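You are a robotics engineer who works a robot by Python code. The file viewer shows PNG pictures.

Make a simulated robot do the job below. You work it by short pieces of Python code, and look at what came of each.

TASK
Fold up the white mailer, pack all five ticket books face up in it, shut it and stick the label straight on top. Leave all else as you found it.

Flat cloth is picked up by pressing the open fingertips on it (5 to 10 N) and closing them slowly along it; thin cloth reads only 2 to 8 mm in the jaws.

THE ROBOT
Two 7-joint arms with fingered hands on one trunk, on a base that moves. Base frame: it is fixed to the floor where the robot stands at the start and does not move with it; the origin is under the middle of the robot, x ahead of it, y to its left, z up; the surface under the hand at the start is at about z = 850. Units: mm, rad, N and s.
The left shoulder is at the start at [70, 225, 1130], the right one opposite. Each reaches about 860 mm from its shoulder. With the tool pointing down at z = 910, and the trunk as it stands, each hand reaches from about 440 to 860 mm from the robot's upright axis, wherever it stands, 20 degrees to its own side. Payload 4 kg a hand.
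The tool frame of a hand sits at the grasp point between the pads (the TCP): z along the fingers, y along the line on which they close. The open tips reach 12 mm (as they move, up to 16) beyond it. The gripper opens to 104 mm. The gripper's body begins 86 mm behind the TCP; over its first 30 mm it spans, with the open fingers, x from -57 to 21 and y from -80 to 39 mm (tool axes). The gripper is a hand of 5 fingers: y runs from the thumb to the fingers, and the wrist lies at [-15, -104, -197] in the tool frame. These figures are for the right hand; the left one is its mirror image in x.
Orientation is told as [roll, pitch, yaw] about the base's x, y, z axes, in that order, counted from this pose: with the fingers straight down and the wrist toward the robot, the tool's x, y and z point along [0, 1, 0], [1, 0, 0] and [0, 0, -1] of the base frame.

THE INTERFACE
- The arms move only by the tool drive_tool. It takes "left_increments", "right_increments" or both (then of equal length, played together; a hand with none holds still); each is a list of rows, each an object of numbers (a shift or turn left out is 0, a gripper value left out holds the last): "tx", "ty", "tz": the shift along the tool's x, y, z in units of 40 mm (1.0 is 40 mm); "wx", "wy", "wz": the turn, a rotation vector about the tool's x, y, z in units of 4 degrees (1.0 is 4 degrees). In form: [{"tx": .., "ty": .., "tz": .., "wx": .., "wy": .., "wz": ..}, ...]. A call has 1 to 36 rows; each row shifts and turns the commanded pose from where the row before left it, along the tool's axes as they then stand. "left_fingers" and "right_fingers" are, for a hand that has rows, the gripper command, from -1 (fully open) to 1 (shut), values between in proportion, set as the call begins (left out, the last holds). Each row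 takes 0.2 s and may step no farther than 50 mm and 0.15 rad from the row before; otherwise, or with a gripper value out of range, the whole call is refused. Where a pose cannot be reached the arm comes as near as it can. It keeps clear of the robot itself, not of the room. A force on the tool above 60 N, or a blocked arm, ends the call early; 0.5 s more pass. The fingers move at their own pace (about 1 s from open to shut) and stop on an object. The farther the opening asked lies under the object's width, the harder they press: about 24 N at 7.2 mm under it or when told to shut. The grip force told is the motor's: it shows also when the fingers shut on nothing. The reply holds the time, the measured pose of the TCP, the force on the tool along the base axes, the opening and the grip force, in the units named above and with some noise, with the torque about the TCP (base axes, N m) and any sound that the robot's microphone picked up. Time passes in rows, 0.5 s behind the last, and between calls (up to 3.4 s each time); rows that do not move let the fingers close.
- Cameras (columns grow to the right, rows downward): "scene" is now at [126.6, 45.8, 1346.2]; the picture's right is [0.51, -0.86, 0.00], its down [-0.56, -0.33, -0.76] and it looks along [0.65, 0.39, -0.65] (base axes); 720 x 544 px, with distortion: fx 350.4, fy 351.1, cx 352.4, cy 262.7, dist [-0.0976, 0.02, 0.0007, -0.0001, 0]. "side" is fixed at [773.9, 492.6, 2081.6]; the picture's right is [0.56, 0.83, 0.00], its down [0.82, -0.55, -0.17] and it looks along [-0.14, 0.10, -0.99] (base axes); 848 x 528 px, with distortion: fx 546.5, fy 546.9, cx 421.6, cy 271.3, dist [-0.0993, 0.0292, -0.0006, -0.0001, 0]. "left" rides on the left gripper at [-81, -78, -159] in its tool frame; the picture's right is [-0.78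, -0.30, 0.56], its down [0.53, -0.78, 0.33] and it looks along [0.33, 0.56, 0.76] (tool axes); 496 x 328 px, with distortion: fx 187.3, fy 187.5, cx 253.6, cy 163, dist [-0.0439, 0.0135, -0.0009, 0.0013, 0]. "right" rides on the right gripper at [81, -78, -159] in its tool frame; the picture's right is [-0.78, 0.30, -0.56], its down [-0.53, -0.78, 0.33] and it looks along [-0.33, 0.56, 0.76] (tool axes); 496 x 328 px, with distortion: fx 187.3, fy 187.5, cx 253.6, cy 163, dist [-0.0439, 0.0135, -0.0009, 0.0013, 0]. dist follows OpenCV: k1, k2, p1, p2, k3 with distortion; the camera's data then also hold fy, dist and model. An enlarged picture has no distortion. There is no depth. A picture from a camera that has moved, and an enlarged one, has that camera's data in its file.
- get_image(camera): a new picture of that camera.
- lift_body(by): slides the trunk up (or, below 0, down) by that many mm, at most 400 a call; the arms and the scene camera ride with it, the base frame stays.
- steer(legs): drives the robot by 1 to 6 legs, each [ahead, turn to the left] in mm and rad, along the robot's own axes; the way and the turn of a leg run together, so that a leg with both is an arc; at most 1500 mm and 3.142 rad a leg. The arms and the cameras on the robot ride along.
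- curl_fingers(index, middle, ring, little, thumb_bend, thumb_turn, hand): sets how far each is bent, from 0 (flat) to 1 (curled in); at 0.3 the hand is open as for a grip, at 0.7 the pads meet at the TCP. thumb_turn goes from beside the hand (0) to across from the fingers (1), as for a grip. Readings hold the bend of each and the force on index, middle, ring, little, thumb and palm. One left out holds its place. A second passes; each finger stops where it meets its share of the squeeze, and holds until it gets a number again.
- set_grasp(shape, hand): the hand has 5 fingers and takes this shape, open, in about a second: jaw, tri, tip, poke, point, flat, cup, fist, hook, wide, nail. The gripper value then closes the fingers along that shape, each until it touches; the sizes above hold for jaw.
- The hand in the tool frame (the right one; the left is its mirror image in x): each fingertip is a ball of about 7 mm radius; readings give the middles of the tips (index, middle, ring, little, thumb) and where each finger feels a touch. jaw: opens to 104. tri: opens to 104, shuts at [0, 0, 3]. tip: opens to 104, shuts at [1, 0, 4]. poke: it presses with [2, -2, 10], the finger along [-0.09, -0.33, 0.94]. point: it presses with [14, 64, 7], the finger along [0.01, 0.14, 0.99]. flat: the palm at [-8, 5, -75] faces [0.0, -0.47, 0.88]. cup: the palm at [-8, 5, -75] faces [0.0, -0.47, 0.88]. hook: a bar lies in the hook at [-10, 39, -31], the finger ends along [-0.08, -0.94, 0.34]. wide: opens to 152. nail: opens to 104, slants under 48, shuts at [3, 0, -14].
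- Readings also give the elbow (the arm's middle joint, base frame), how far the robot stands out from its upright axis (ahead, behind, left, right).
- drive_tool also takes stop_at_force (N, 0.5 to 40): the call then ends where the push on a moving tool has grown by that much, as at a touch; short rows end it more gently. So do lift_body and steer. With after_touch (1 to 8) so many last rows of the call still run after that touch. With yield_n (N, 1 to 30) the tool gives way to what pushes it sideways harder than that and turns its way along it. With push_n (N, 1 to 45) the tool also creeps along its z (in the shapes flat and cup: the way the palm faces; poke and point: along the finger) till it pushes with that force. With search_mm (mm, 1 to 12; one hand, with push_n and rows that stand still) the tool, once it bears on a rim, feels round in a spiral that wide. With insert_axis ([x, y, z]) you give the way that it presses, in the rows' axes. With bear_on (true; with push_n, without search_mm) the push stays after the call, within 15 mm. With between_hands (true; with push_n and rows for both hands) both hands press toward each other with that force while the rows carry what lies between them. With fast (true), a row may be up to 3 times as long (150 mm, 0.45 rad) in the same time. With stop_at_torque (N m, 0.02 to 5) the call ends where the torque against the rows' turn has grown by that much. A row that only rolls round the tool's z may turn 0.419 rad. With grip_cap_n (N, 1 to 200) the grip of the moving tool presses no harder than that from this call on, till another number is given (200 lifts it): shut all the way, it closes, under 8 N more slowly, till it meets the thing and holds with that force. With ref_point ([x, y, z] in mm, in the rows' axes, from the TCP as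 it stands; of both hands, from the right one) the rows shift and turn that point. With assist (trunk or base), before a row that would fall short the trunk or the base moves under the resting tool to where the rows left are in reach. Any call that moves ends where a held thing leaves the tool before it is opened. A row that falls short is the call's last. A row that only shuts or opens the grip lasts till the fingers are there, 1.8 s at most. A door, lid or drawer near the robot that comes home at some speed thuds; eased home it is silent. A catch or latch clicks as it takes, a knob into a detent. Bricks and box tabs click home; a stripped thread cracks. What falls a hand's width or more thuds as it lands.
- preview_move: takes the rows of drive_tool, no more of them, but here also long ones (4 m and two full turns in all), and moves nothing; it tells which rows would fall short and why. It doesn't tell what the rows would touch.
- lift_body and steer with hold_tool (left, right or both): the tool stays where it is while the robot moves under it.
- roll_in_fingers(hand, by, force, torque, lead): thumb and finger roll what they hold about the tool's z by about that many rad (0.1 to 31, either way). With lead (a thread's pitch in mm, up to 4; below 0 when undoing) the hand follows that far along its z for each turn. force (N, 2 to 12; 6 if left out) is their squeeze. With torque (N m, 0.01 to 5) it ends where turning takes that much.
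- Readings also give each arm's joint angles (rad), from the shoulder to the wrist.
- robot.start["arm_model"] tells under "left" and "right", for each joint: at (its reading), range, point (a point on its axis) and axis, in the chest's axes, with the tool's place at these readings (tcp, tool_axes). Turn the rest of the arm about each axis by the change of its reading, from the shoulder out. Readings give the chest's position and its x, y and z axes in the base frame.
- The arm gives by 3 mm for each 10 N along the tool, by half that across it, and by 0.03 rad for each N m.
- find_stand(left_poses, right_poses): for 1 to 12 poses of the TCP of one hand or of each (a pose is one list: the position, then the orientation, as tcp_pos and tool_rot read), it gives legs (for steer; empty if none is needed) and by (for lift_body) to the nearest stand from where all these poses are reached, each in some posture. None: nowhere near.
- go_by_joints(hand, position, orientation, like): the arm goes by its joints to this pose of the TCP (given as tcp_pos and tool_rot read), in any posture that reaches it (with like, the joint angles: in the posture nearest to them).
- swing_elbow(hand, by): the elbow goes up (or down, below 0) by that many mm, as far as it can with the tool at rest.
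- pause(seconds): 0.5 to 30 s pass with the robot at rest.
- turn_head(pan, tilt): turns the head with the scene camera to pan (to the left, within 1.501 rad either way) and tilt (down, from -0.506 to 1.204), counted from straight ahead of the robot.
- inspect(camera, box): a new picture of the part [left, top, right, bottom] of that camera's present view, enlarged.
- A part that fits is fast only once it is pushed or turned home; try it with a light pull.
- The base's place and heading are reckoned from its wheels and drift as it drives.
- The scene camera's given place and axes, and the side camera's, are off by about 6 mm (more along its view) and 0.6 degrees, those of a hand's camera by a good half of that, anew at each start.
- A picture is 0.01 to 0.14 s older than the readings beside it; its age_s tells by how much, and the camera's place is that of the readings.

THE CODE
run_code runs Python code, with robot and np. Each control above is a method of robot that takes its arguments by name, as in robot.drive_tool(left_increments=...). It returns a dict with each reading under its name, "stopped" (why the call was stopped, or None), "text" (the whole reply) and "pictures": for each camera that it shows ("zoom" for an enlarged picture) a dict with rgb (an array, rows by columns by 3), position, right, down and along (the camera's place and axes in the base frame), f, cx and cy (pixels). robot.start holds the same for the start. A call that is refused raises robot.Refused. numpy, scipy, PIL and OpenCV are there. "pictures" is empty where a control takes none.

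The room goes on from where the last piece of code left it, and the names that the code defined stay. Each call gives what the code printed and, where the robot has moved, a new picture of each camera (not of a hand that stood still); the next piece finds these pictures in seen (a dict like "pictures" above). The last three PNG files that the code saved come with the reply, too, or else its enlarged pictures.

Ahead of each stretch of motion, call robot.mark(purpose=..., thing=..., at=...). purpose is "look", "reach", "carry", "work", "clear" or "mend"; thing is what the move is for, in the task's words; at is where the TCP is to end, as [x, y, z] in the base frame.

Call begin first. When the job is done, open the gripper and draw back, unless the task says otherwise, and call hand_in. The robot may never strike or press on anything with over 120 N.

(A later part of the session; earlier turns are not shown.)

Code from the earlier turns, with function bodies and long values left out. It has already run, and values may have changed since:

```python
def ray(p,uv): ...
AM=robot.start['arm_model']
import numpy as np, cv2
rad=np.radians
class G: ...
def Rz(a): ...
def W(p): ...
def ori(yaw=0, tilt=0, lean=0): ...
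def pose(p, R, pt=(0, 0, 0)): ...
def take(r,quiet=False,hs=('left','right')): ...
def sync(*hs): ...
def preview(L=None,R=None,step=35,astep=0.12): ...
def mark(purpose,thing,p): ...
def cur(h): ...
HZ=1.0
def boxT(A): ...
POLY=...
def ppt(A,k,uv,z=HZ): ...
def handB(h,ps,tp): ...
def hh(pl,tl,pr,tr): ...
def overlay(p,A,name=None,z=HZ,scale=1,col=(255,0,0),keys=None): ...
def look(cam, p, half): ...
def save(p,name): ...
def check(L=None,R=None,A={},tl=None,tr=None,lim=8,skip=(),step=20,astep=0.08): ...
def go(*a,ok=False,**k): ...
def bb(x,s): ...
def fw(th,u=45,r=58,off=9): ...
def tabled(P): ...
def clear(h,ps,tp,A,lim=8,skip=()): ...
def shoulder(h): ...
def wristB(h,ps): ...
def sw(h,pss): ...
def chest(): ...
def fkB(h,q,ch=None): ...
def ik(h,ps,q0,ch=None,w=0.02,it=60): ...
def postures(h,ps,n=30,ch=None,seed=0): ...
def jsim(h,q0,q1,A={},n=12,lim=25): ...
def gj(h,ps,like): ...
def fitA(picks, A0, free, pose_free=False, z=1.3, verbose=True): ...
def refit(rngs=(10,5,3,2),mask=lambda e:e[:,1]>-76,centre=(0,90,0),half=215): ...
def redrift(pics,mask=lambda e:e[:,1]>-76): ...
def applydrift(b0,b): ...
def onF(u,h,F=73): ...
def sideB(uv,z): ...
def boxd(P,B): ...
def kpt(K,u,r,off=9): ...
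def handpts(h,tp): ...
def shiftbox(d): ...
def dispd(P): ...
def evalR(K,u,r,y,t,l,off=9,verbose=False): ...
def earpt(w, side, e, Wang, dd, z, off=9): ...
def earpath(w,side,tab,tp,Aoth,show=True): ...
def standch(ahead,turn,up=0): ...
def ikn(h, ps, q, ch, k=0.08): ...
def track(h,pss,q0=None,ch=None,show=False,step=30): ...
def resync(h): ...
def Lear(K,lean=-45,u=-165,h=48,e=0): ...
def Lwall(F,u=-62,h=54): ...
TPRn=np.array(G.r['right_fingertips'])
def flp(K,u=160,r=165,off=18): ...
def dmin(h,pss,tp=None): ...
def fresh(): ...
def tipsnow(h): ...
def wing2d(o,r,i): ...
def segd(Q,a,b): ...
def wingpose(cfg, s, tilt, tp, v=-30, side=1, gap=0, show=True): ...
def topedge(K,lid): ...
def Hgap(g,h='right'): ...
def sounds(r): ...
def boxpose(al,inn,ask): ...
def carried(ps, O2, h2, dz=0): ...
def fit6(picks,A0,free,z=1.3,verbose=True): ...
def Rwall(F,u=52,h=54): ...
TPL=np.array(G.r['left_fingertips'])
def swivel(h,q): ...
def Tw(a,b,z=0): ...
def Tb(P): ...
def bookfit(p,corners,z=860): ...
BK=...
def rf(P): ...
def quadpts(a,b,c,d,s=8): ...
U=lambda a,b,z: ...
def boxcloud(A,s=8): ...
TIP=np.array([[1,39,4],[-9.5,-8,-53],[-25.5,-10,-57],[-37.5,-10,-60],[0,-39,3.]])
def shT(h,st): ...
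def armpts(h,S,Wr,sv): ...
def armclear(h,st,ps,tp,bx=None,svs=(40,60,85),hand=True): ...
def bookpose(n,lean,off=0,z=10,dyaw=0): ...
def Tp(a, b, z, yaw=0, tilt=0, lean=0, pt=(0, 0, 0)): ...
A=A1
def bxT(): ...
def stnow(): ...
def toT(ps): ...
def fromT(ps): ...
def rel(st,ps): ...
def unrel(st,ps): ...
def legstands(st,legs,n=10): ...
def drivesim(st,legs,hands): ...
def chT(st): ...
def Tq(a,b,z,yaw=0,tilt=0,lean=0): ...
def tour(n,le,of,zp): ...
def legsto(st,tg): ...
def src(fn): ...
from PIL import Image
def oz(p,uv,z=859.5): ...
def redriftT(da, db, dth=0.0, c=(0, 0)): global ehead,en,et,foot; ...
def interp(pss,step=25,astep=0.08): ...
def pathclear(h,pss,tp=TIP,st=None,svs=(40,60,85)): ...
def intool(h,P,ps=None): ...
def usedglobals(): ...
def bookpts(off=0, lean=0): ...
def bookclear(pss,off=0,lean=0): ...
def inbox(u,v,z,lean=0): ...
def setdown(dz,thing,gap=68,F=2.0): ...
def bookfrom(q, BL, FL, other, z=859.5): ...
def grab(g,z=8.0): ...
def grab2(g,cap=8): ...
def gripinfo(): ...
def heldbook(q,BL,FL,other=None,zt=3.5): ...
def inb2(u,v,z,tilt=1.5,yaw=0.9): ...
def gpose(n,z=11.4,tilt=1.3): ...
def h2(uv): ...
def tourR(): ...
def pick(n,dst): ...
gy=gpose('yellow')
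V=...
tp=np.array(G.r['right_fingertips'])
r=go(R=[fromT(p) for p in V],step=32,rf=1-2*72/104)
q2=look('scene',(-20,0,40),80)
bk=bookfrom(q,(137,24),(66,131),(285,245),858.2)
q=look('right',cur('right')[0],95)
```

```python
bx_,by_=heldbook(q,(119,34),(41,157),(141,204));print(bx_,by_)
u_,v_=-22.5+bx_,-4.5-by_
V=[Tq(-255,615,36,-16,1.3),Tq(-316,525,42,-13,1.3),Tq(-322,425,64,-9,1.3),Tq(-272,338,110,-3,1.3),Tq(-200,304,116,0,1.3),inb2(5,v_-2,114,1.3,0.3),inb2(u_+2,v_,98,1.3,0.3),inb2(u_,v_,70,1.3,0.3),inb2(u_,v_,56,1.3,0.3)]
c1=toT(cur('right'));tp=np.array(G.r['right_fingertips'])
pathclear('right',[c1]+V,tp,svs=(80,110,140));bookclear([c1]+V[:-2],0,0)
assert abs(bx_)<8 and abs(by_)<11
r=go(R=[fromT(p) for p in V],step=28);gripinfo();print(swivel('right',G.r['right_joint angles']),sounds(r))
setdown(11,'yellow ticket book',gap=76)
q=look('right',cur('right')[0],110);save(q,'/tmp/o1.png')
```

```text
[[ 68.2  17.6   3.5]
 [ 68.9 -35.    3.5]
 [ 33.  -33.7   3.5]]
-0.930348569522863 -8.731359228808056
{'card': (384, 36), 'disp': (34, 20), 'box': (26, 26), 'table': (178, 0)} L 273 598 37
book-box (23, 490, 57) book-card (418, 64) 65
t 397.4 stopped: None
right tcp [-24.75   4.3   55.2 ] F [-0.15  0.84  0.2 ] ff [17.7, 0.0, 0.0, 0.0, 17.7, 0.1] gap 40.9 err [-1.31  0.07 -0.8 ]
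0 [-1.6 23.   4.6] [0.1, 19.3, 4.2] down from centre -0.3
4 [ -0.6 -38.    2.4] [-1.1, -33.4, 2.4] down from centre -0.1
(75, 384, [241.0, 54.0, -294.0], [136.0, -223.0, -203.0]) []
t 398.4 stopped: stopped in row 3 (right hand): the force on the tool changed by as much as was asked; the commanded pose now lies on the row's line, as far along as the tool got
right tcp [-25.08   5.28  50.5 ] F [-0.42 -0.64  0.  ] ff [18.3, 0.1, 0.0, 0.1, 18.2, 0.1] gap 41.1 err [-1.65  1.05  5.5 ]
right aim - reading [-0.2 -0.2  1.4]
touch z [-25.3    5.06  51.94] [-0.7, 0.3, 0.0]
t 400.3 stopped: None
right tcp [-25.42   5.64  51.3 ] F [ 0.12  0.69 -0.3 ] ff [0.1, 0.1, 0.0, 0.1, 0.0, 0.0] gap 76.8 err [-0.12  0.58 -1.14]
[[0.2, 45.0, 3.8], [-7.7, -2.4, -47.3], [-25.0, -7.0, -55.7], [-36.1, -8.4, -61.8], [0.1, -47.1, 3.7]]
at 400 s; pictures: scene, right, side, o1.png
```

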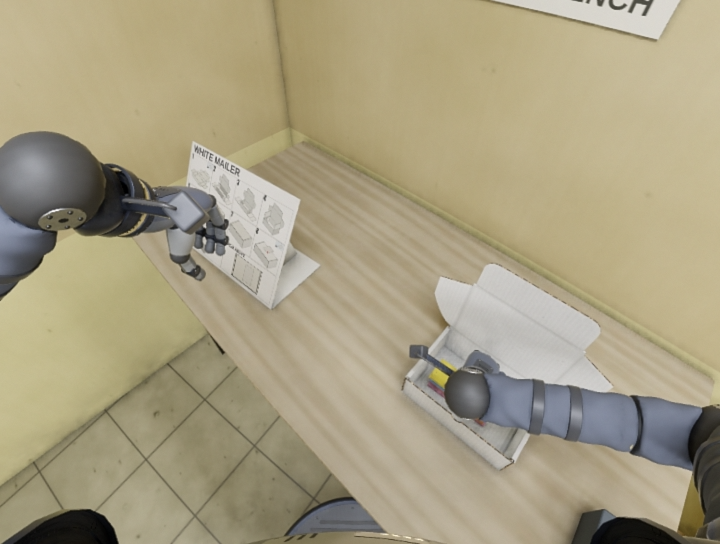

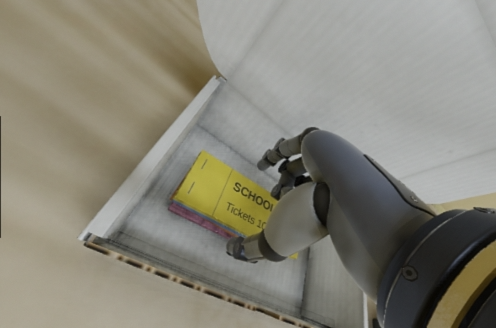

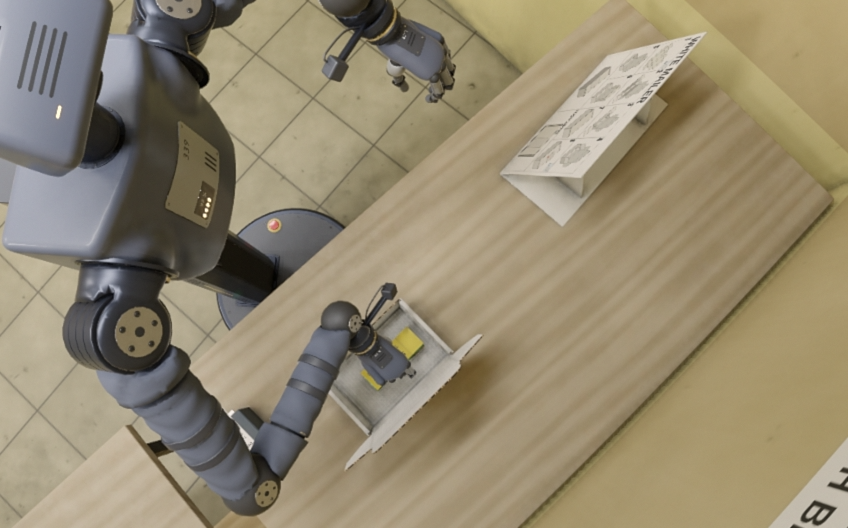

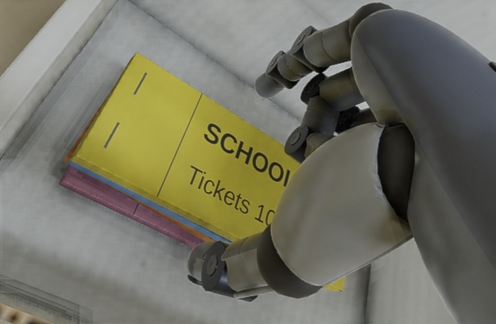

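```python
for k in ('lid','flR','tuck','F','K'): print(k,np.round(POLY[k],1).tolist())
print(HZ)
for AA in (A,{**A,'K':90,'lid':0,'flR':90,'tuck':90},{**A,'K':90,'F':90,'lid':90,'flR':90,'tuck':90}):
    T=boxT(AA);print({k:np.round(ppt(AA,k,POLY[k][0]),1).tolist() for k in('lid','flR','tuck')})
print(type(T['lid']),T['lid']);print(T['flR']);print(T['tuck'])
print(np.round(TPRn,1).tolist());print(np.round(TPL,1).tolist())
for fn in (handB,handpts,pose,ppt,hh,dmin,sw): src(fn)
for h in ('left','right'): print(np.round(AM[h]['range'],2).tolist())
print(G.r['left_fingertips'],toT(cur('left')))
```

```text
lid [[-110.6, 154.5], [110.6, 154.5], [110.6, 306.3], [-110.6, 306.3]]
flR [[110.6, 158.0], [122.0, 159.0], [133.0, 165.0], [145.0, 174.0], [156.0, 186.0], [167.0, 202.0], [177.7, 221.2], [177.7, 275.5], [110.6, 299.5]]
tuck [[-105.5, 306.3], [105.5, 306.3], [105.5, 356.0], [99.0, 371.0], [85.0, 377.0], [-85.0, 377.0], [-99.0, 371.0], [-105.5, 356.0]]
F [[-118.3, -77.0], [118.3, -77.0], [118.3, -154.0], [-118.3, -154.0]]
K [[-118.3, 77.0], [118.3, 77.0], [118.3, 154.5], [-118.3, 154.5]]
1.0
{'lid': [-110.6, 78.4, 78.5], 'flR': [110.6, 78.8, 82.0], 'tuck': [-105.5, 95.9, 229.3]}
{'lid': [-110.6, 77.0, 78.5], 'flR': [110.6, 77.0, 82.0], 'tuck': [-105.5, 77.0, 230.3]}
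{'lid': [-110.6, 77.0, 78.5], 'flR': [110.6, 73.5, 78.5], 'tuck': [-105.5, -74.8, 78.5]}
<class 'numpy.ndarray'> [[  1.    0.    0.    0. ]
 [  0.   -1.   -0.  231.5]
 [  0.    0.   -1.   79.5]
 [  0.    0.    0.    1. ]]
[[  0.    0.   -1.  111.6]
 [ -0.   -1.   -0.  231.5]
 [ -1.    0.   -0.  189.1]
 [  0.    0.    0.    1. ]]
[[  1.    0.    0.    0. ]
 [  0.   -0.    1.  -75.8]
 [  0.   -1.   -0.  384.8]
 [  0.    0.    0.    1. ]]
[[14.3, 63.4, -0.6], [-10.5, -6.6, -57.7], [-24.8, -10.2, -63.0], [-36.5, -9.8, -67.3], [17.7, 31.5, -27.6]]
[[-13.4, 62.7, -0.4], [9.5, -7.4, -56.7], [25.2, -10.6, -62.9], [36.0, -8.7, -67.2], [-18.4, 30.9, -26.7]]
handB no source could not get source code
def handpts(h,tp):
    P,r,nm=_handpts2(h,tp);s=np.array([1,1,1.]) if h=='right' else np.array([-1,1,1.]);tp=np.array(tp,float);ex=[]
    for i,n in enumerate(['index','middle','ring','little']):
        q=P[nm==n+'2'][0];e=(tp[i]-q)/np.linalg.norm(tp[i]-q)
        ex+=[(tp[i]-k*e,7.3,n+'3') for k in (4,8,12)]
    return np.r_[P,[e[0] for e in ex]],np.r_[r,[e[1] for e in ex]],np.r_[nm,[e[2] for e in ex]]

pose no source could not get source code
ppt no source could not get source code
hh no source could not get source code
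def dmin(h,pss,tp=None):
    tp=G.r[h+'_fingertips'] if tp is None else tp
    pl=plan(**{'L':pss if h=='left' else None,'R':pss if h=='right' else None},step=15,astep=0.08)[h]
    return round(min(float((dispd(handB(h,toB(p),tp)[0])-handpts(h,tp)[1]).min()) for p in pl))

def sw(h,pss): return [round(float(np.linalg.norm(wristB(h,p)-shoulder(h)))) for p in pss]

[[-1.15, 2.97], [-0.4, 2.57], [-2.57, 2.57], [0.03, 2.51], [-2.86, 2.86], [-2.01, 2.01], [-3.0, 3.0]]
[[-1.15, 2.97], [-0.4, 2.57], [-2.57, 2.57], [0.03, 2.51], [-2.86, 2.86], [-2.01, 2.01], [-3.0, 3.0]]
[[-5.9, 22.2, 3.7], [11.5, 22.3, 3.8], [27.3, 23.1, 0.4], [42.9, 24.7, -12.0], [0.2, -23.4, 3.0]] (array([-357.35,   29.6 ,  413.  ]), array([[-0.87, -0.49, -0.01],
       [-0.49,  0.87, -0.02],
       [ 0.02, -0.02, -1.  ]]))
at 400 s; pictures: none, as the robot has not moved
```

```python
TPT={'right':np.array(TPRn,float),'left':np.array(TPL,float)}
AU={**A,'K':89.,'lid':2.0}
def flappose(h,phi,AA=None,r=50,hh_=110,off=7.2,lean=75,yaw=0):
    s=1 if h=='right' else -1;k='flR' if s>0 else 'flL';AA={**(AA or AU),k:phi}
    P=ppt(AA,k,(s*(110.6+r),154.5+hh_),1-1.35-off)
    return pose(P,ori(s*yaw,0,s*lean),TPT[h][0]),AA
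def holdpose(u,AA,up=12,tilt=None):
    P=ppt(AA,'tuck',(u,306.3+up),1.0);t=AA['K']+AA['lid']-90 if tilt is None else tilt
    return pose(P,ori(0,t,0),(0,-2,3))
for phi in (0,20,45,90,120,150,172):
    ps_,AA=flappose('right',phi);print(phi,ps_[0].round(),wristB('right',ps_).round(),clear('right',ps_,TPT['right'],AA,12),hh(holdpose(30,AU),Hgap(3,'left'),ps_,TPT['right']))
for up in (8,12,16): print(up,clear('left',holdpose(30,AU,up),Hgap(3,'left'),AU,8),clear('left',holdpose(30,AU,up),Hgap(36,'left'),AU,14))
def qtrack(h,pss,S,q0): 
    o,q_=track(h,pss,q0=q0,ch=chT(S));return o,q_.round(2)
for S in ((-74,-267,0,542),(-74,-267,0,470),(-74,-267,0,400),(-74,-320,0,470),(-74,-220,0,542)):
    print('S',S)
    for h in ('right','left'):
        s=1 if h=='right' else -1
        seq=[holdpose(-s*30,AU)]+[flappose(h,p)[0] for p in (0,90,172)]
        print(h,qtrack(h,seq,S,np.array([0.7,0.7,-0.7,1.5,0.6,-0.9,0.8])),[armclear(h,S,toT(p),TPT[h],bxT(),(40,80),hand=False) for p in seq[1:2]],[round(np.linalg.norm(wristB(h,toT(p))-shT(h,S))) for p in seq])
```

```text
0 [164.  22. 175.] [358. -82. 211.] {('index2', 'flR'): -6.3, ('index3', 'flR'): -3.4, ('indexT', 'flR'): 0.5, ('index1', 'flR'): 6.2} (121.9, 'indexT', 'indexT')
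20 [164.   4. 174.] [ 358. -100.  211.] {('index2', 'flR'): -0.5, ('index3', 'flR'): 0.4, ('indexT', 'flR'): 0.5, ('index1', 'flR'): 10.2} (123.2, 'indexT', 'indexT')
45 [155. -16. 174.] [ 349. -120.  210.] {('indexT', 'flR'): 0.5, ('index3', 'flR'): 2.0, ('index2', 'flR'): 4.9} (120.0, 'indexT', 'indexT')
90 [122. -37. 174.] [ 316. -141.  210.] {('indexT', 'flR'): 0.6, ('index3', 'flR'): 4.0, ('index2', 'flR'): 11.2} (97.9, 'th2', 'indexT')
120 [ 96. -35. 174.] [ 290. -139.  210.] {('indexT', 'flR'): 0.6, ('index3', 'flR'): 4.1, ('index2', 'flR'): 11.5} (77.4, 'th2', 'indexT')
150 [ 75. -19. 174.] [ 269. -123.  210.] {('indexT', 'flR'): 0.6, ('index3', 'flR'): 3.2, ('index2', 'flR'): 8.5} (57.5, 'th2', 'indexT')
172 [ 65.  -2. 174.] [ 260. -106.  211.] {('indexT', 'flR'): 0.5, ('index3', 'flR'): 2.0, ('index2', 'flR'): 4.6, ('indexT', 'lid'): 7.4, ('index3', 'lid'): 8.3, ('index2', 'lid'): 9.8} (48.0, 'th2', 'indexT')
8 {('thumbT', 'tuck'): -2.0, ('th2', 'tuck'): -2.0, ('thumbT', 'lid'): 1.1, ('th2', 'lid'): 1.1, ('littleT', 'tuck'): 2.4, ('ringT', 'tuck'): 2.5, ('middleT', 'tuck'): 2.5} {}
12 {('thumbT', 'tuck'): -2.0, ('th2', 'tuck'): -2.0, ('littleT', 'tuck'): 2.4, ('ringT', 'tuck'): 2.5, ('middleT', 'tuck'): 2.5, ('indexT', 'tuck'): 2.5, ('index3', 'tuck'): 3.2} {}
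16 {('thumbT', 'tuck'): -2.0, ('th2', 'tuck'): -2.0, ('littleT', 'tuck'): 2.4, ('ringT', 'tuck'): 2.5, ('middleT', 'tuck'): 2.5, ('indexT', 'tuck'): 2.5, ('index3', 'tuck'): 3.2} {}
S (-74, -267, 0, 542)
right ([(0, 2, 0.32), (0, 2, 0.81), (0, 2, 0.89), (0, 2, 0.78)], array([ 0.38,  0.38, -0.7 ,  1.38,  1.8 , -0.4 ,  0.08])) [{'L': 541, 'card': 822, 'disp': 87, 'table': 165, 'box': 205}] [573, 541, 493, 519]
left ([(0, 6, 0.72), (0, 2, 0.92), (0, 2, 0.92), (0, 2, 0.9)], array([ 0.21,  0.5 , -0.3 ,  1.39,  1.9 , -0.71, -0.07])) [{'L': 562, 'card': 115, 'disp': 590, 'table': 166, 'box': 205}] [505, 562, 507, 518]
S (-74, -267, 0, 470)
right ([(0, 2, 0.34), (0, 2, 0.99), (0, 4, 0.79), (0, 4, 0.92)], array([ 0.61,  0.59, -1.01,  1.59,  1.57, -0.2 ,  0.64])) [{'L': 500, 'card': 822, 'disp': 81, 'table': 149, 'box': 205}] [564, 500, 448, 476]
left ([(0, 6, 0.7), (0, 5, 0.94), (0, 4, 0.86), (0, 4, 0.91)], array([ 0.24,  0.64, -0.36,  1.6 ,  1.82, -0.62,  0.22])) [{'L': 523, 'card': 115, 'disp': 587, 'table': 157, 'box': 205}] [495, 523, 464, 475]
S (-74, -267, 0, 400)
right ([(0, 2, 0.34), (0, 4, 0.88), (0, 4, 0.64), (0, 4, 0.77)], array([ 0.75,  0.67, -1.06,  1.75,  1.11, -0.25,  1.25])) [{'L': 468, 'card': 822, 'disp': 59, 'table': 99, 'box': 205}] [565, 468, 411, 442]
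left ([(0, 6, 0.67), (0, 5, 0.94), (0, 4, 0.71), (0, 4, 0.76)], array([ 0.36,  0.82, -0.48,  1.75,  1.8 , -0.52,  0.48])) [{'L': 492, 'card': 115, 'disp': 562, 'table': 116, 'box': 205}] [496, 492, 428, 441]
S (-74, -320, 0, 470)
right ([(0, 2, 0.22), (0, 2, 0.85), (0, 2, 0.95), (0, 2, 0.83)], array([ 0.61,  0.43, -0.81,  1.37,  1.71, -0.39,  0.37])) [{'L': 546, 'card': 822, 'disp': 86, 'table': 162, 'box': 205}] [609, 546, 492, 521]
left ([(0, 2, 0.69), (0, 2, 0.94), (0, 5, 0.99), (0, 2, 0.94)], array([ 0.41,  0.54, -0.37,  1.38,  1.82, -0.71,  0.16])) [{'L': 565, 'card': 115, 'disp': 590, 'table': 166, 'box': 205}] [545, 565, 504, 519]
S (-74, -220, 0, 542)
right ([(0, 2, 0.39), (0, 5, 0.91), (0, 4, 0.84), (0, 2, 0.89)], array([ 0.3 ,  0.48, -0.78,  1.56,  1.75, -0.28,  0.18])) [{'L': 505, 'card': 822, 'disp': 87, 'table': 165, 'box': 205}] [535, 505, 460, 484]
left ([(0, 6, 0.67), (0, 5, 0.83), (0, 5, 0.92), (0, 2, 0.93)], array([ 0.05,  0.53, -0.24,  1.56,  1.87, -0.68, -0.04])) [{'L': 529, 'card': 115, 'disp': 588, 'table': 166, 'box': 205}] [462, 529, 476, 484]
at 400 s; pictures: none, as the robot has not moved
```

```python
qn=np.array([0.4,0.6,-0.6,1.5,1.2,-0.6,0.4])
for S in ((-74,-267,0,542),(-74,-267,0,470),(-74,-300,0,470),(-74,-267,0,420)):
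    print('S',S)
    seq=[flappose('left',172,lean=86)[0],flappose('left',90,lean=86)[0],pose((-60,-110,130),ori(0,0,-70),TPT['left'][0]),pose((-20,-85,98),ori(0,0,-65),TPT['left'][0])]
    print(' left',qtrack('left',seq,S,qn),armclear('left',S,toT(seq[-1]),TPT['left'],bxT(),(40,80),hand=False))
    for t in (55,65,80):
        seq=[Tp(-335,120,78,4,t),pose((19,-45,86),ori(0,t,0))]
        print(' label',t,qtrack('right',seq,S,qn),[armclear('right',S,toT(p),TIP,bxT(),(40,80),hand=False)['table'] for p in seq])
st=stnow();print(st)
lg=[[0,round(-rad(st[2]-1.0),3)],[-115,0]]
up=inb2(-10,-35,190)
drivesim(st,lg,{'left':(toT(cur('left')),G.r['left_fingertips']),'right':(up,TIP)})
```

```text
S (-74, -267, 0, 542)
 left ([(0, 2, 0.74), (0, 2, 0.8), (0, 4, 0.76), (0, 4, 0.84)], array([-0.15,  0.6 , -0.47,  1.68,  1.87, -0.36, -0.23])) {'L': 458, 'card': 294, 'disp': 451, 'table': 109, 'box': 163}
 label 55 ([(0, 1, 0.54), (0, 2, 0.27)], array([ 0.02, -0.14, -0.73,  1.19,  1.14,  0.79, -1.14])) [99, 68]
 label 65 ([(0, 1, 0.61), (0, 2, 0.39)], array([ 0.3 , -0.01, -1.27,  0.99,  1.46,  1.24, -0.99])) [75, 29]
 label 80 ([(0, 6, 0.68), (0, 2, 0.18)], array([ 0.37, -0.22, -1.31,  0.43,  1.26,  1.53, -0.63])) [45, -28]
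S (-74, -267, 0, 470)
 left ([(0, 2, 0.87), (0, 5, 0.85), (0, 4, 0.52), (0, 4, 0.59)], array([ 0.07,  0.93, -0.82,  1.93,  1.53, -0.06,  0.43])) {'L': 399, 'card': 288, 'disp': 451, 'table': 109, 'box': 163}
 label 55 ([(0, 2, 0.42), (0, 2, 0.06)], array([-0.19, -0.34, -0.46,  1.48,  0.89,  0.45, -1.26])) [99, 68]
 label 65 ([(0, 1, 0.49), (0, 2, 0.33)], array([ 0.03, -0.07, -0.82,  1.34,  1.13,  0.87, -1.18])) [75, 29]
 label 80 ([(0, 1, 0.65), (0, 2, 0.39)], array([ 0.29, -0.01, -1.2 ,  1.04,  1.2 ,  1.33, -0.96])) [45, -28]
S (-74, -300, 0, 470)
 left ([(0, 2, 0.83), (0, 5, 0.88), (0, 4, 0.59), (0, 4, 0.67)], array([ 0.14,  0.88, -0.8 ,  1.84,  1.65, -0.13,  0.33])) {'L': 419, 'card': 290, 'disp': 451, 'table': 109, 'box': 163}
 label 55 ([(0, 2, 0.48), (0, 2, 0.06)], array([-0.08, -0.34, -0.43,  1.4 ,  0.95,  0.45, -1.28])) [99, 68]
 label 65 ([(0, 2, 0.57), (0, 2, 0.31)], array([ 0.12, -0.09, -0.81,  1.25,  1.16,  0.86, -1.15])) [75, 29]
 label 80 ([(0, 1, 0.74), (0, 2, 0.36)], array([ 0.37, -0.04, -1.21,  0.93,  1.25,  1.33, -0.9 ])) [45, -28]
S (-74, -267, 0, 420)
 left ([(0, 4, 0.89), (0, 4, 0.83), (0, 4, 0.37), (0, 4, 0.44)], array([-0.05,  0.92, -0.58,  2.07,  1.1 , -0.24,  0.86])) {'L': 361, 'card': 283, 'disp': 451, 'table': 106, 'box': 163}
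 label 55 ([(0, 4, 0.35), (0, 2, 0.54)], array([ 0.33,  0.14, -1.2 ,  1.65, -1.22, -1.18,  1.51])) [99, 68]
 label 65 ([(0, 1, 0.44), (0, 2, 0.17)], array([-0.13, -0.23, -0.59,  1.53,  0.88,  0.6 , -1.2 ])) [75, 29]
 label 80 ([(0, 1, 0.54), (0, 2, 0.45)], array([ 0.27,  0.05, -1.16,  1.28,  1.23,  1.23, -1.12])) [45, -28]
(np.float64(-73.66935998909715), np.float64(-151.61739782631017), np.float64(42.592981246032046), 543.0)
left L 269 {'card': (210, 10), 'disp': (498, 11), 'box': (151, 10), 'table': (301, 7)} ends [126. 155. 413.]
right L 265 {'card': (428, 0), 'disp': (101, 10), 'box': (70, 2), 'table': (214, 0)} ends [-287.  102.  190.]
stand [ -76. -267.    1.  543.]
at 400 s; pictures: none, as the robot has not moved
```

```python
V=[inb2(-25,2,85),inb2(-35,-12,130,1,8),toT(pose((-75,-45,195),ori(38,0,0)))]
tp=np.array(G.r['right_fingertips'])
check(R=[fromT(p) for p in V],A=A,lim=25,skip=('base',));print(track('right',[fromT(p) for p in V])[0],sw('right',[fromT(p) for p in V]))
drivesim(st,lg,{'right':(V[-1],tp)})
mark('clear','yellow ticket book',fromT(V[-1])[0])
r=go(R=[fromT(p) for p in V],step=30);print(swivel('right',G.r['right_joint angles']),Tb(G.r['right_elbow']).round(),sounds(r))
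q2=look('scene',(-20,0,40),80);save(q2,'/tmp/o2.png')
```

```text
11 hands (250.3, 'cam', 'cam', 10) [(('right', 'index2', 'K'), (20.8, 0)), (('right', 'index2', 'lid'), (20.8, 0)), (('right', 'index3', 'K'), (21.7, 0)), (('right', 'indexT', 'K'), (21.9, 0)), (('right', 'index3', 'lid'), (21.9, 0)), (('right', 'index1', 'lid'), (22.6, 0)), (('right', 'indexT', 'lid'), (23.6, 0)), (('right', 'th2', 'F'), (24.9, 1))]
[(0, 6, 0.32), (0, 6, 0.29), (0, 4, 0.13)] [360, 322, 276]
right L 276 {'card': (394, 0), 'disp': (111, 12), 'box': (63, 5), 'table': (212, 0)} ends [-231.  136.  195.]
stand [ -76. -267.    1.  543.]
t 402.5 stopped: None
right tcp [-76.92 -45.99 194.6 ] F [-0.05  0.31  0.  ] ff [0.0, 0.1, 0.1, 0.0, 0.0, 0.0] gap 76.8 err [-1.92 -0.99 -0.4 ]
(76, 277, [225.0, 59.0, -151.0], [166.0, -246.0, -145.0]) [-264.  340.  394.] []
at 403 s; pictures: scene, right, side, o2.png
```

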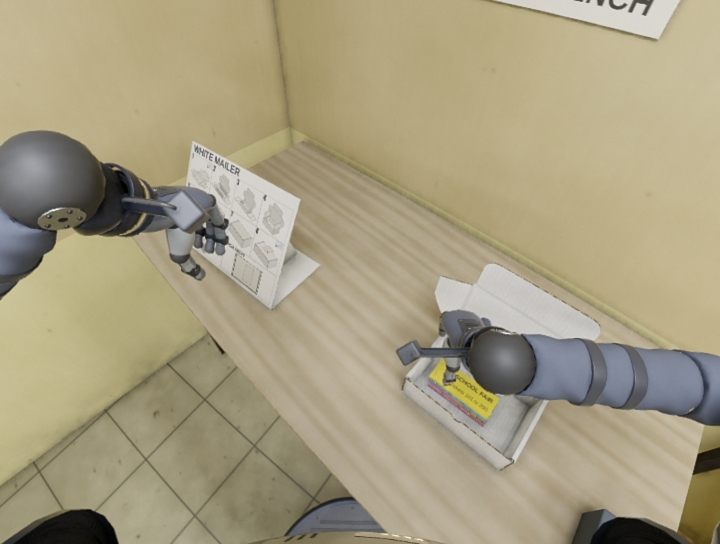

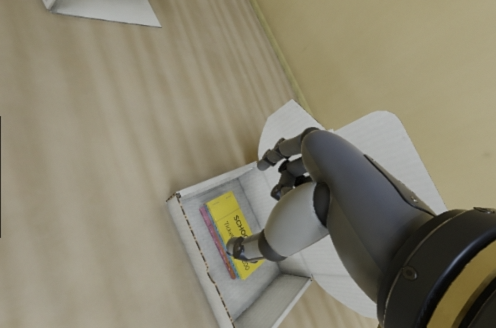

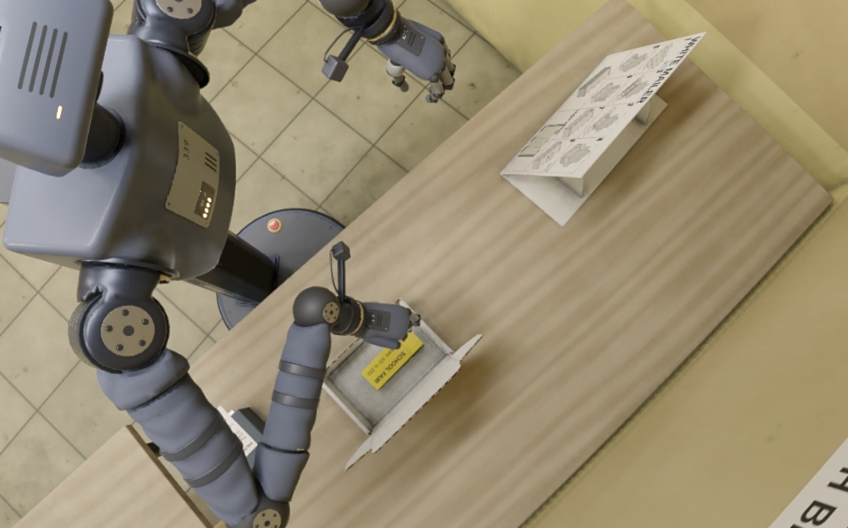

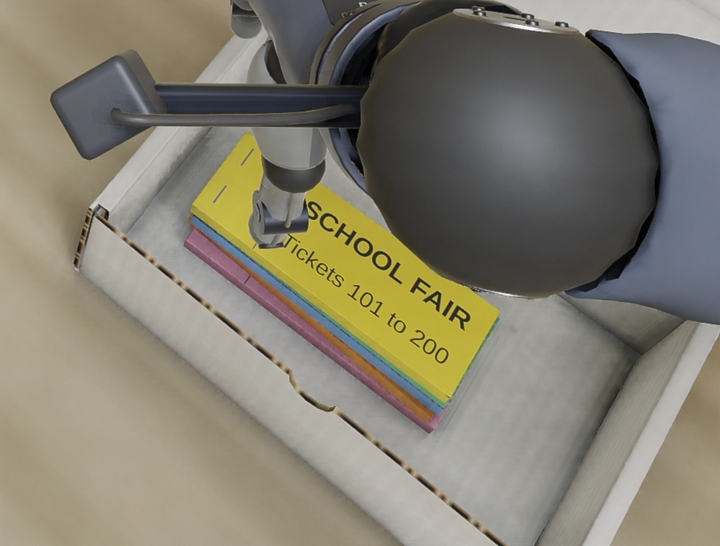

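```python
mark('reach','white mailer',holdpose(30,AU)[0])
r=take(robot.steer(legs=[[float(a),float(b)] for a,b in lg]),quiet=True);print(G.r['stopped'],stnow(),sounds(G.r))
sync('left','right')
qa=look('scene',(0,20,130),170);overlay(qa,A,'/tmp/o1.png')
qb=look('side',(0,20,130),150);overlay(qb,A,'/tmp/o2.png')
```

```text
None (np.float64(-76.57303278283152), np.float64(-262.5703098399519), np.float64(1.282724217099691), 541.5999999999999) []
at 406 s; pictures: scene, right, left, side, o1.png, o2.png
```

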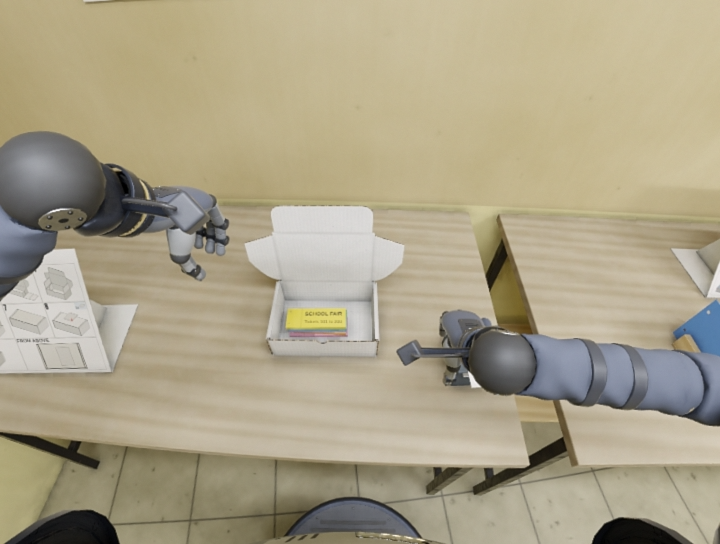

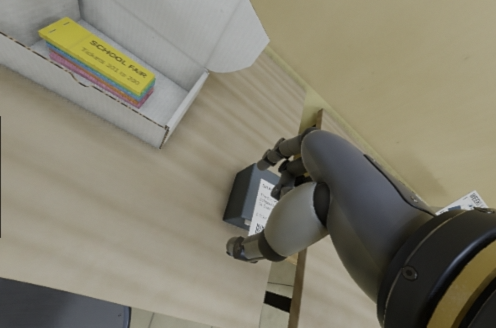

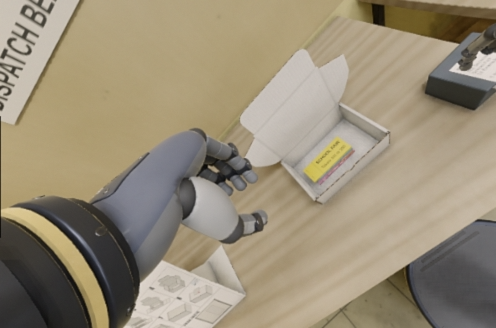

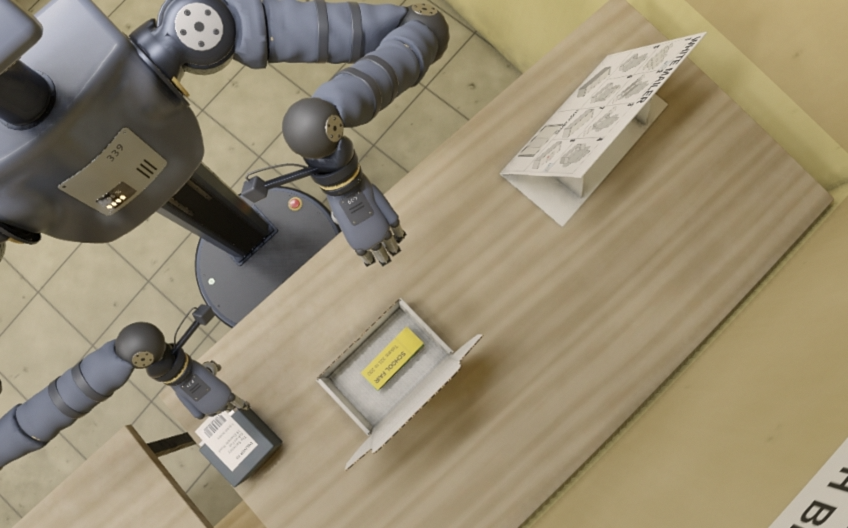

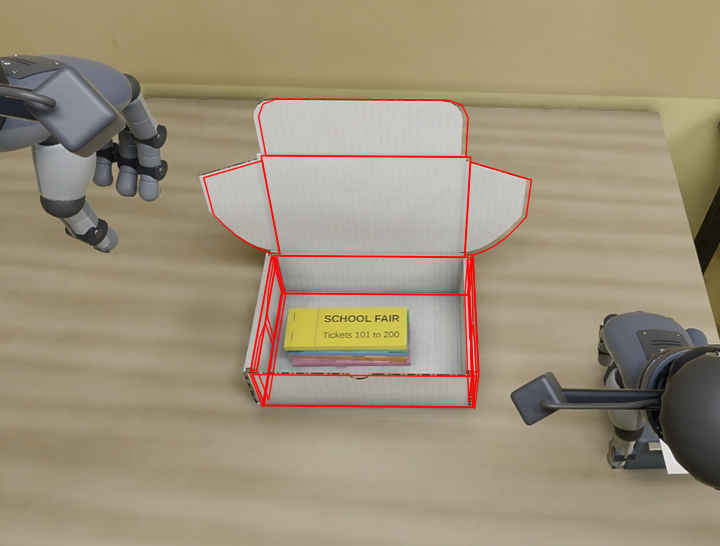

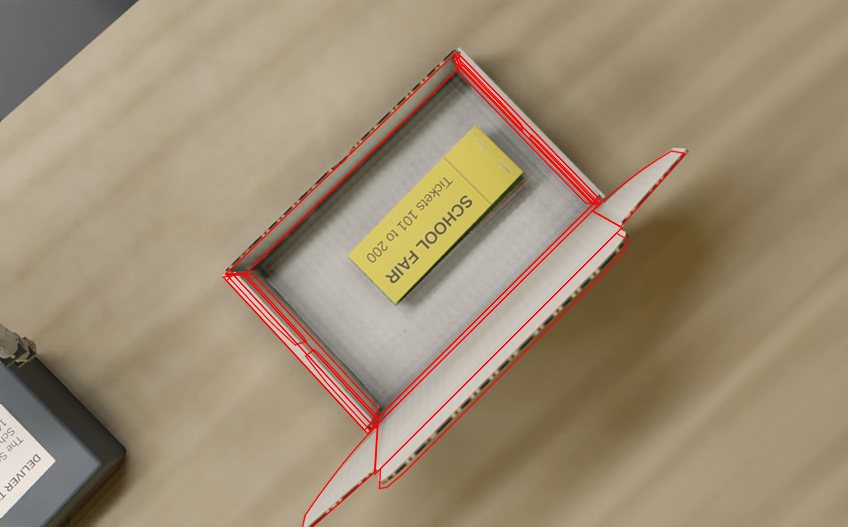

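```python
def big(p,name,k=2):
    Image.fromarray(p['rgb']).resize((p['rgb'].shape[1]*k,p['rgb'].shape[0]*k),Image.LANCZOS).save(name)
ql=look('left',(0,30,140),130);overlay(ql,A,'/tmp/o1.png',scale=2)
qr=look('right',(60,0,90),130);overlay(qr,A,'/tmp/o2.png',scale=2)
qa=look('scene',(0,20,150),125);save(qa,'/tmp/o3.png')
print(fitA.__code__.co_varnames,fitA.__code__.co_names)
```

```text
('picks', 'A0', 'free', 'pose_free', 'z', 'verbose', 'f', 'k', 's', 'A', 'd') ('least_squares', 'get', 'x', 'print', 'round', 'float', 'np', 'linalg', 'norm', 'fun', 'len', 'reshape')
at 406 s; pictures: o1.png, o2.png, o3.png
```

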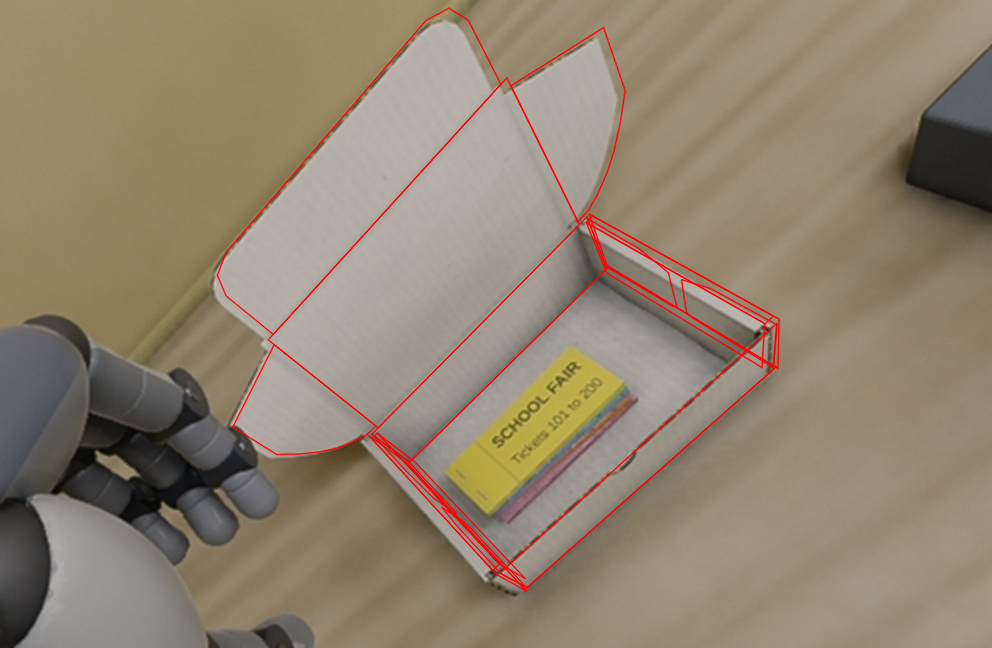

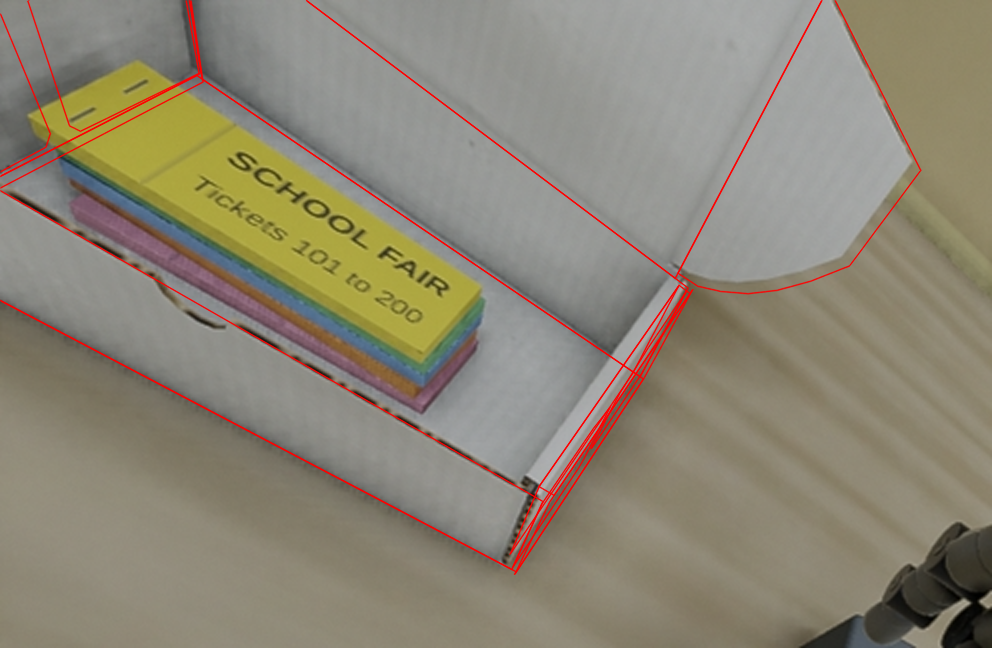

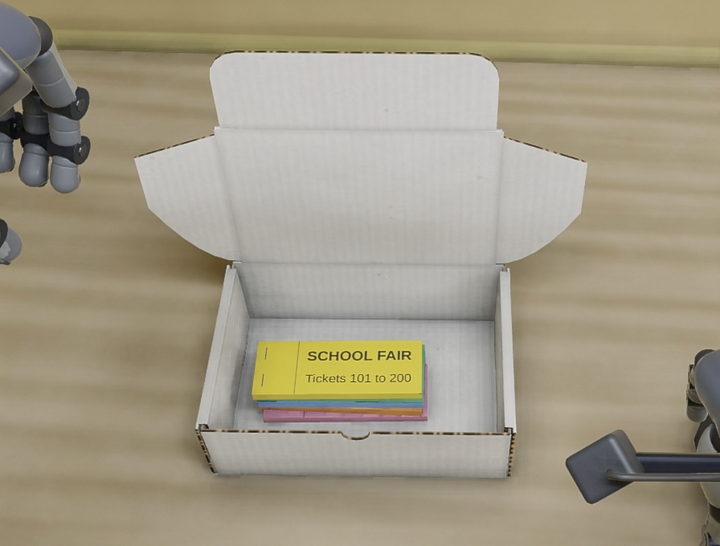

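```python
from scipy.optimize import least_squares
def fitbox(picks,A0,free=(),pose_free=True,verbose=True):
    def res(x):
        AA={**A0,**dict(zip(free,x[3:]))};d=x[:3] if pose_free else np.zeros(3);out=[]
        for p,k,uv,px in picks:
            P=W(Rz(d[2])@np.ravel(ppt(AA,k,uv,1.0))+[d[0],d[1],0]);dd=np.ravel(ray(p,np.array(px,float)));dd=dd/np.linalg.norm(dd);e=P-p['position'];out+=list(e-dd*(e@dd))
        return np.r_[out,1e-3*x[:3]]
    s=least_squares(res,np.r_[0,0,0,[A0.get(k,0) for k in free]],loss='soft_l1',f_scale=2)
    if verbose: print('d',s.x[:3].round(2),dict(zip(free,s.x[3:].round(1))),'res',np.linalg.norm(s.fun[:-3].reshape(-1,3),axis=1).round(1))
    return s.x[:3],{**A0,**dict(zip(free,s.x[3:]))}
FL1,FL2,FR1,FR2=('flL',(-177.7,275.5)),('flL',(-177.7,221.2)),('flR',(177.7,275.5)),('flR',(177.7,221.2))
LL,LR=('lid',(-110.6,306.3)),('lid',(110.6,306.3));FTL,FTR,FBL,FBR=('F',(-118.3,-154)),('F',(118.3,-154)),('F',(-118.3,-77)),('F',(118.3,-77))
pk_s=[(qa,*FL1,(135,159)),(qa,*FL2,(148,208)),(qa,*FR1,(587,163)),(qa,*FR2,(581,212)),(qa,*LL,(214,129)),(qa,*LR,(503,131)),(qa,*FTL,(198,430)),(qa,*FTR,(514,434)),(qa,*FBL,(213,473)),(qa,*FBR,(510,475))]
pk_l=[(ql,*FR1,h2((598,38))),(ql,*FR2,h2((617,99))),(ql,*LL,h2((262,343))),(ql,*FTL,h2((489,577))),(ql,*FBL,h2((518,595))),(ql,*FTR,h2((771,325)))]
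pk_r=[(qr,*FR1,h2((913,161))),(qr,*FR2,h2((843,256))),(qr,*FTR,h2((531,492))),(qr,*FBR,h2((506,566)))]
for pk in (pk_s,pk_l,pk_r): fitbox(pk,A)
d,A1=fitbox(pk_s+pk_l+pk_r,A,('lid',))
pk_d=[(qb,*FL1,(688,151)),(qb,*LL,(628,229)),(qb,*LR,(374,475)),(qb,*FTL,(457,49)),(qb,*FTR,(226,274))]
d2,_=fitbox(pk_d,A1)
```

```text
d [-4.91  1.48 -0.11] {} res [0.9 1.  1.  0.7 1.1 0.9 2.3 2.3 4.7 3.6]
d [-6.61  0.79 -0.4 ] {} res [2.  1.1 1.3 1.  2.8 4.3]
d [-4.35  0.26  0.26] {} res [0.2 1.  1.4 1.4]
d [-5.24  1.52 -0.18] {'lid': np.float64(-5.2)} res [1.  1.1 0.5 1.1 0.9 0.3 1.9 2.7 4.3 4.  2.8 2.  0.7 2.1 4.3 2.6 0.5 1.2 0.2 2.8]
d [-1.87  1.23 -0.11] {} res [0.8 3.2 2.1 3.1 1.6]
at 406 s; pictures: none, as the robot has not moved
```

```python
redriftT(3.3,0.3);shiftbox(np.array([-1.9,1.2,-0.15]));A=A1;print(bxT(),A)
resync('left');resync('right')
def flp2(h,phi,AA=None,r=None,hh_=112,off=7.2):
    r=np.interp(phi,[0,45],[53,49]) if r is None else r
    return flappose(h,phi,AA,r,hh_,off,lean=84,yaw=14*max(0,1-max(phi,0)/45))
hp=holdpose(50,A,10);zt=hp[1][:,2];print(hp[0],cur('left')[0],cur('right')[0])
Lp=[(hp[0]-zt*95+[-25,-25,0],hp[1]),(hp[0]-zt*72,hp[1]),hp]
f0=flp2('right',0,A,off=14)[0]
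Rp=[pose((245,-40,195),ori(5,0,45),TPT['right'][0]),(f0[0]+[42,-30,0],f0[1]),(f0[0]+[32,0,0],f0[1]),f0]
check(L=Lp,R=Rp,A=A,tr=TPT['right'],lim=15)
print(track('left',Lp)[0],track('right',Rp)[0],sw('left',Lp),sw('right',Rp),dmin('right',Rp,TPT['right']))
for phi in (0,20,45,90,120,150,172):
    ps_,AA=flp2('right',phi);print(phi,ps_[0].round(),clear('right',ps_,TPT['right'],AA,10),hh(holdpose(50,AU,10),Hgap(3,'left'),ps_,TPT['right']),dmin('right',[ps_],TPT['right']))
preview(L=Lp,R=Rp)
```

```text
(np.float64(5.942066350347094), np.float64(300.4214808130007), np.float64(1.480608174686786)) {'F': np.float64(88.40411373821551), 'K': np.float64(88.95713908795133), 'lid': np.float64(-5.24977491929088), 'FeR': 90, 'KeR': 90, 'oR': 90, 'iR': 180, 'FeL': 90, 'KeL': 90, 'oL': 90, 'iL': 180}
left aim - reading [ 0.4 -2.2  1.7]
right aim - reading [-0.8 -0.2  0.6]
[ 50.    98.46 242.08] [-123.94 -143.14  413.5 ] [ 231.57 -167.85  194.12]
22 hands (104.7, 'indexT', 'indexT', 21) [(('right', 'index2', 'flR'), (5.0, 21)), (('right', 'index3', 'flR'), (6.2, 21)), (('right', 'indexT', 'flR'), (7.4, 21)), (('left', 'th2', 'tuck'), (12.9, 18)), (('left', 'thumbT', 'tuck'), (12.9, 18)), (('right', 'thumbT', 'flR'), (13.1, 21)), (('right', 'th2', 'flR'), (13.1, 21)), (('right', 'index1', 'flR'), (14.8, 21))]
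[(0, 6, 0.69), (0, 2, 0.63), (0, 2, 0.63)] [(0, 4, 0.59), (0, 2, 0.75), (0, 4, 0.58), (0, 4, 0.65)] [523, 553, 553] [399, 601, 622, 616] 56
0 [180.  24. 176.] {('index2', 'flR'): -1.8, ('index3', 'flR'): -0.5, ('indexT', 'flR'): 0.6} (104.7, 'indexT', 'indexT') 56
20 [171.   4. 176.] {('indexT', 'flR'): 0.5, ('index3', 'flR'): 1.0, ('index2', 'flR'): 1.3} (104.6, 'indexT', 'indexT') 56
45 [152. -16. 176.] {('indexT', 'flR'): 0.6, ('index3', 'flR'): 2.1, ('index2', 'flR'): 5.0} (100.1, 'th2', 'indexT') 55
90 [120. -36. 175.] {('indexT', 'flR'): 0.6, ('index3', 'flR'): 4.1} (80.2, 'th2', 'indexT') 55
120 [ 94. -34. 175.] {('indexT', 'flR'): 0.5, ('index3', 'flR'): 4.2} (62.3, 'th2', 'indexT') 55
150 [ 73. -19. 176.] {('indexT', 'flR'): 0.6, ('index3', 'flR'): 3.2, ('index2', 'flR'): 8.7} (44.9, 'th2', 'indexT') 55
172 [ 64.  -2. 176.] {('indexT', 'flR'): 0.5, ('index3', 'flR'): 2.0, ('index2', 'flR'): 4.7, ('indexT', 'lid'): 7.3, ('index3', 'lid'): 8.2, ('index2', 'lid'): 9.7} (36.8, 'th2', 'indexT') 56
15 rows: every row is in reach
left fingertips at the last pose, as now bent (base frame): [[859.0, 385.0, 1086.0], [856.0, 402.0, 1086.0], [855.0, 419.0, 1090.0], [855.0, 435.0, 1102.0], [814.0, 384.0, 1092.0]]
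right fingertips at the last pose, as now bent (base frame): [[847.0, 273.0, 1024.0], [824.0, 206.0, 1021.0], [824.0, 195.0, 1005.0], [825.0, 187.0, 995.0], [763.0, 234.0, 1024.0]]
at 406 s; pictures: scene, side
```

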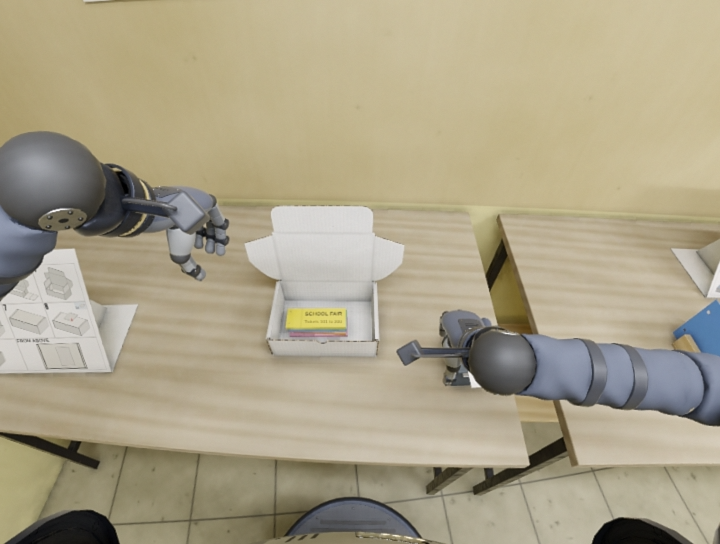

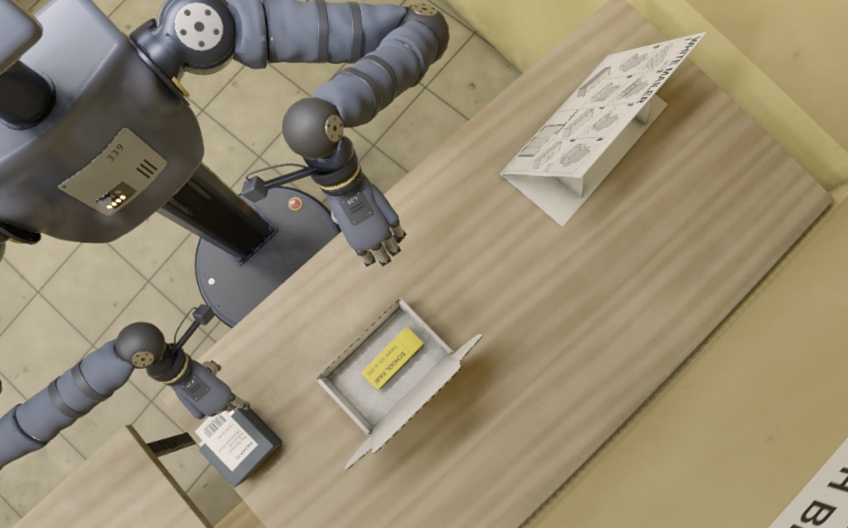

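```python
f0=flp2('right',0,AU,off=13)[0]
Rp=[pose((250,-40,195),ori(5,0,45),TPT['right'][0]),(f0[0]+[42,-22,0],f0[1]),(f0[0]+[34,0,0],f0[1])]
check(L=Lp,R=Rp,A=A,tr=TPT['right'],lim=15)
mark('reach','white mailer lid',hp[0])
take(robot.set_grasp(shape='point',hand='right'),quiet=True)
r=go(L=Lp,R=Rp,step=30,astep=0.11)
print(G.r['right_fingertips'],G.r['left_fingertips'],stnow(),swivel('right',G.r['right_joint angles']))
ql=look('left',hp[0],90);big(ql,'/tmp/o1.png')
qb=look('side',(80,60,200),110);save(qb,'/tmp/o2.png')
```

```text
20 hands (137.6, 'indexT', 'indexT', 19) [(('right', 'indexT', 'flR'), (11.9, 19)), (('left', 'th2', 'tuck'), (12.9, 16)), (('left', 'thumbT', 'tuck'), (12.9, 16))]
t 412.4 stopped: None
left tcp [ 49.69  97.17 242.  ] F [-0.83  0.45  0.  ] ff [0.1, 0.0, 0.0, 0.0, 0.0, 0.1] gap 30.5 err [-0.31 -1.29 -0.08]
right tcp [213.3   30.46 175.9 ] F [ 0.46 -0.28  0.3 ] ff [0.0, 0.0, 0.1, 0.0, 0.0, 0.1] gap 0.1 err [-0.51  1.02 -0.54]
[[14.0, 62.7, -0.1], [-10.4, -6.8, -56.8], [-24.7, -9.2, -63.5], [-37.0, -9.7, -66.0], [17.7, 31.3, -27.5]] [[-5.9, 22.2, 3.7], [11.5, 22.3, 3.8], [27.3, 23.1, 0.4], [42.9, 24.7, -12.0], [0.2, -23.4, 3.0]] (np.float64(-79.90264594504958), np.float64(-262.67251433792154), np.float64(1.282724217099691), 544.5) (129, 612, [476.0, -133.0, -361.0], [260.0, -150.0, -139.0])
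at 412 s; pictures: scene, right, left, side, o1.png, o2.png
```

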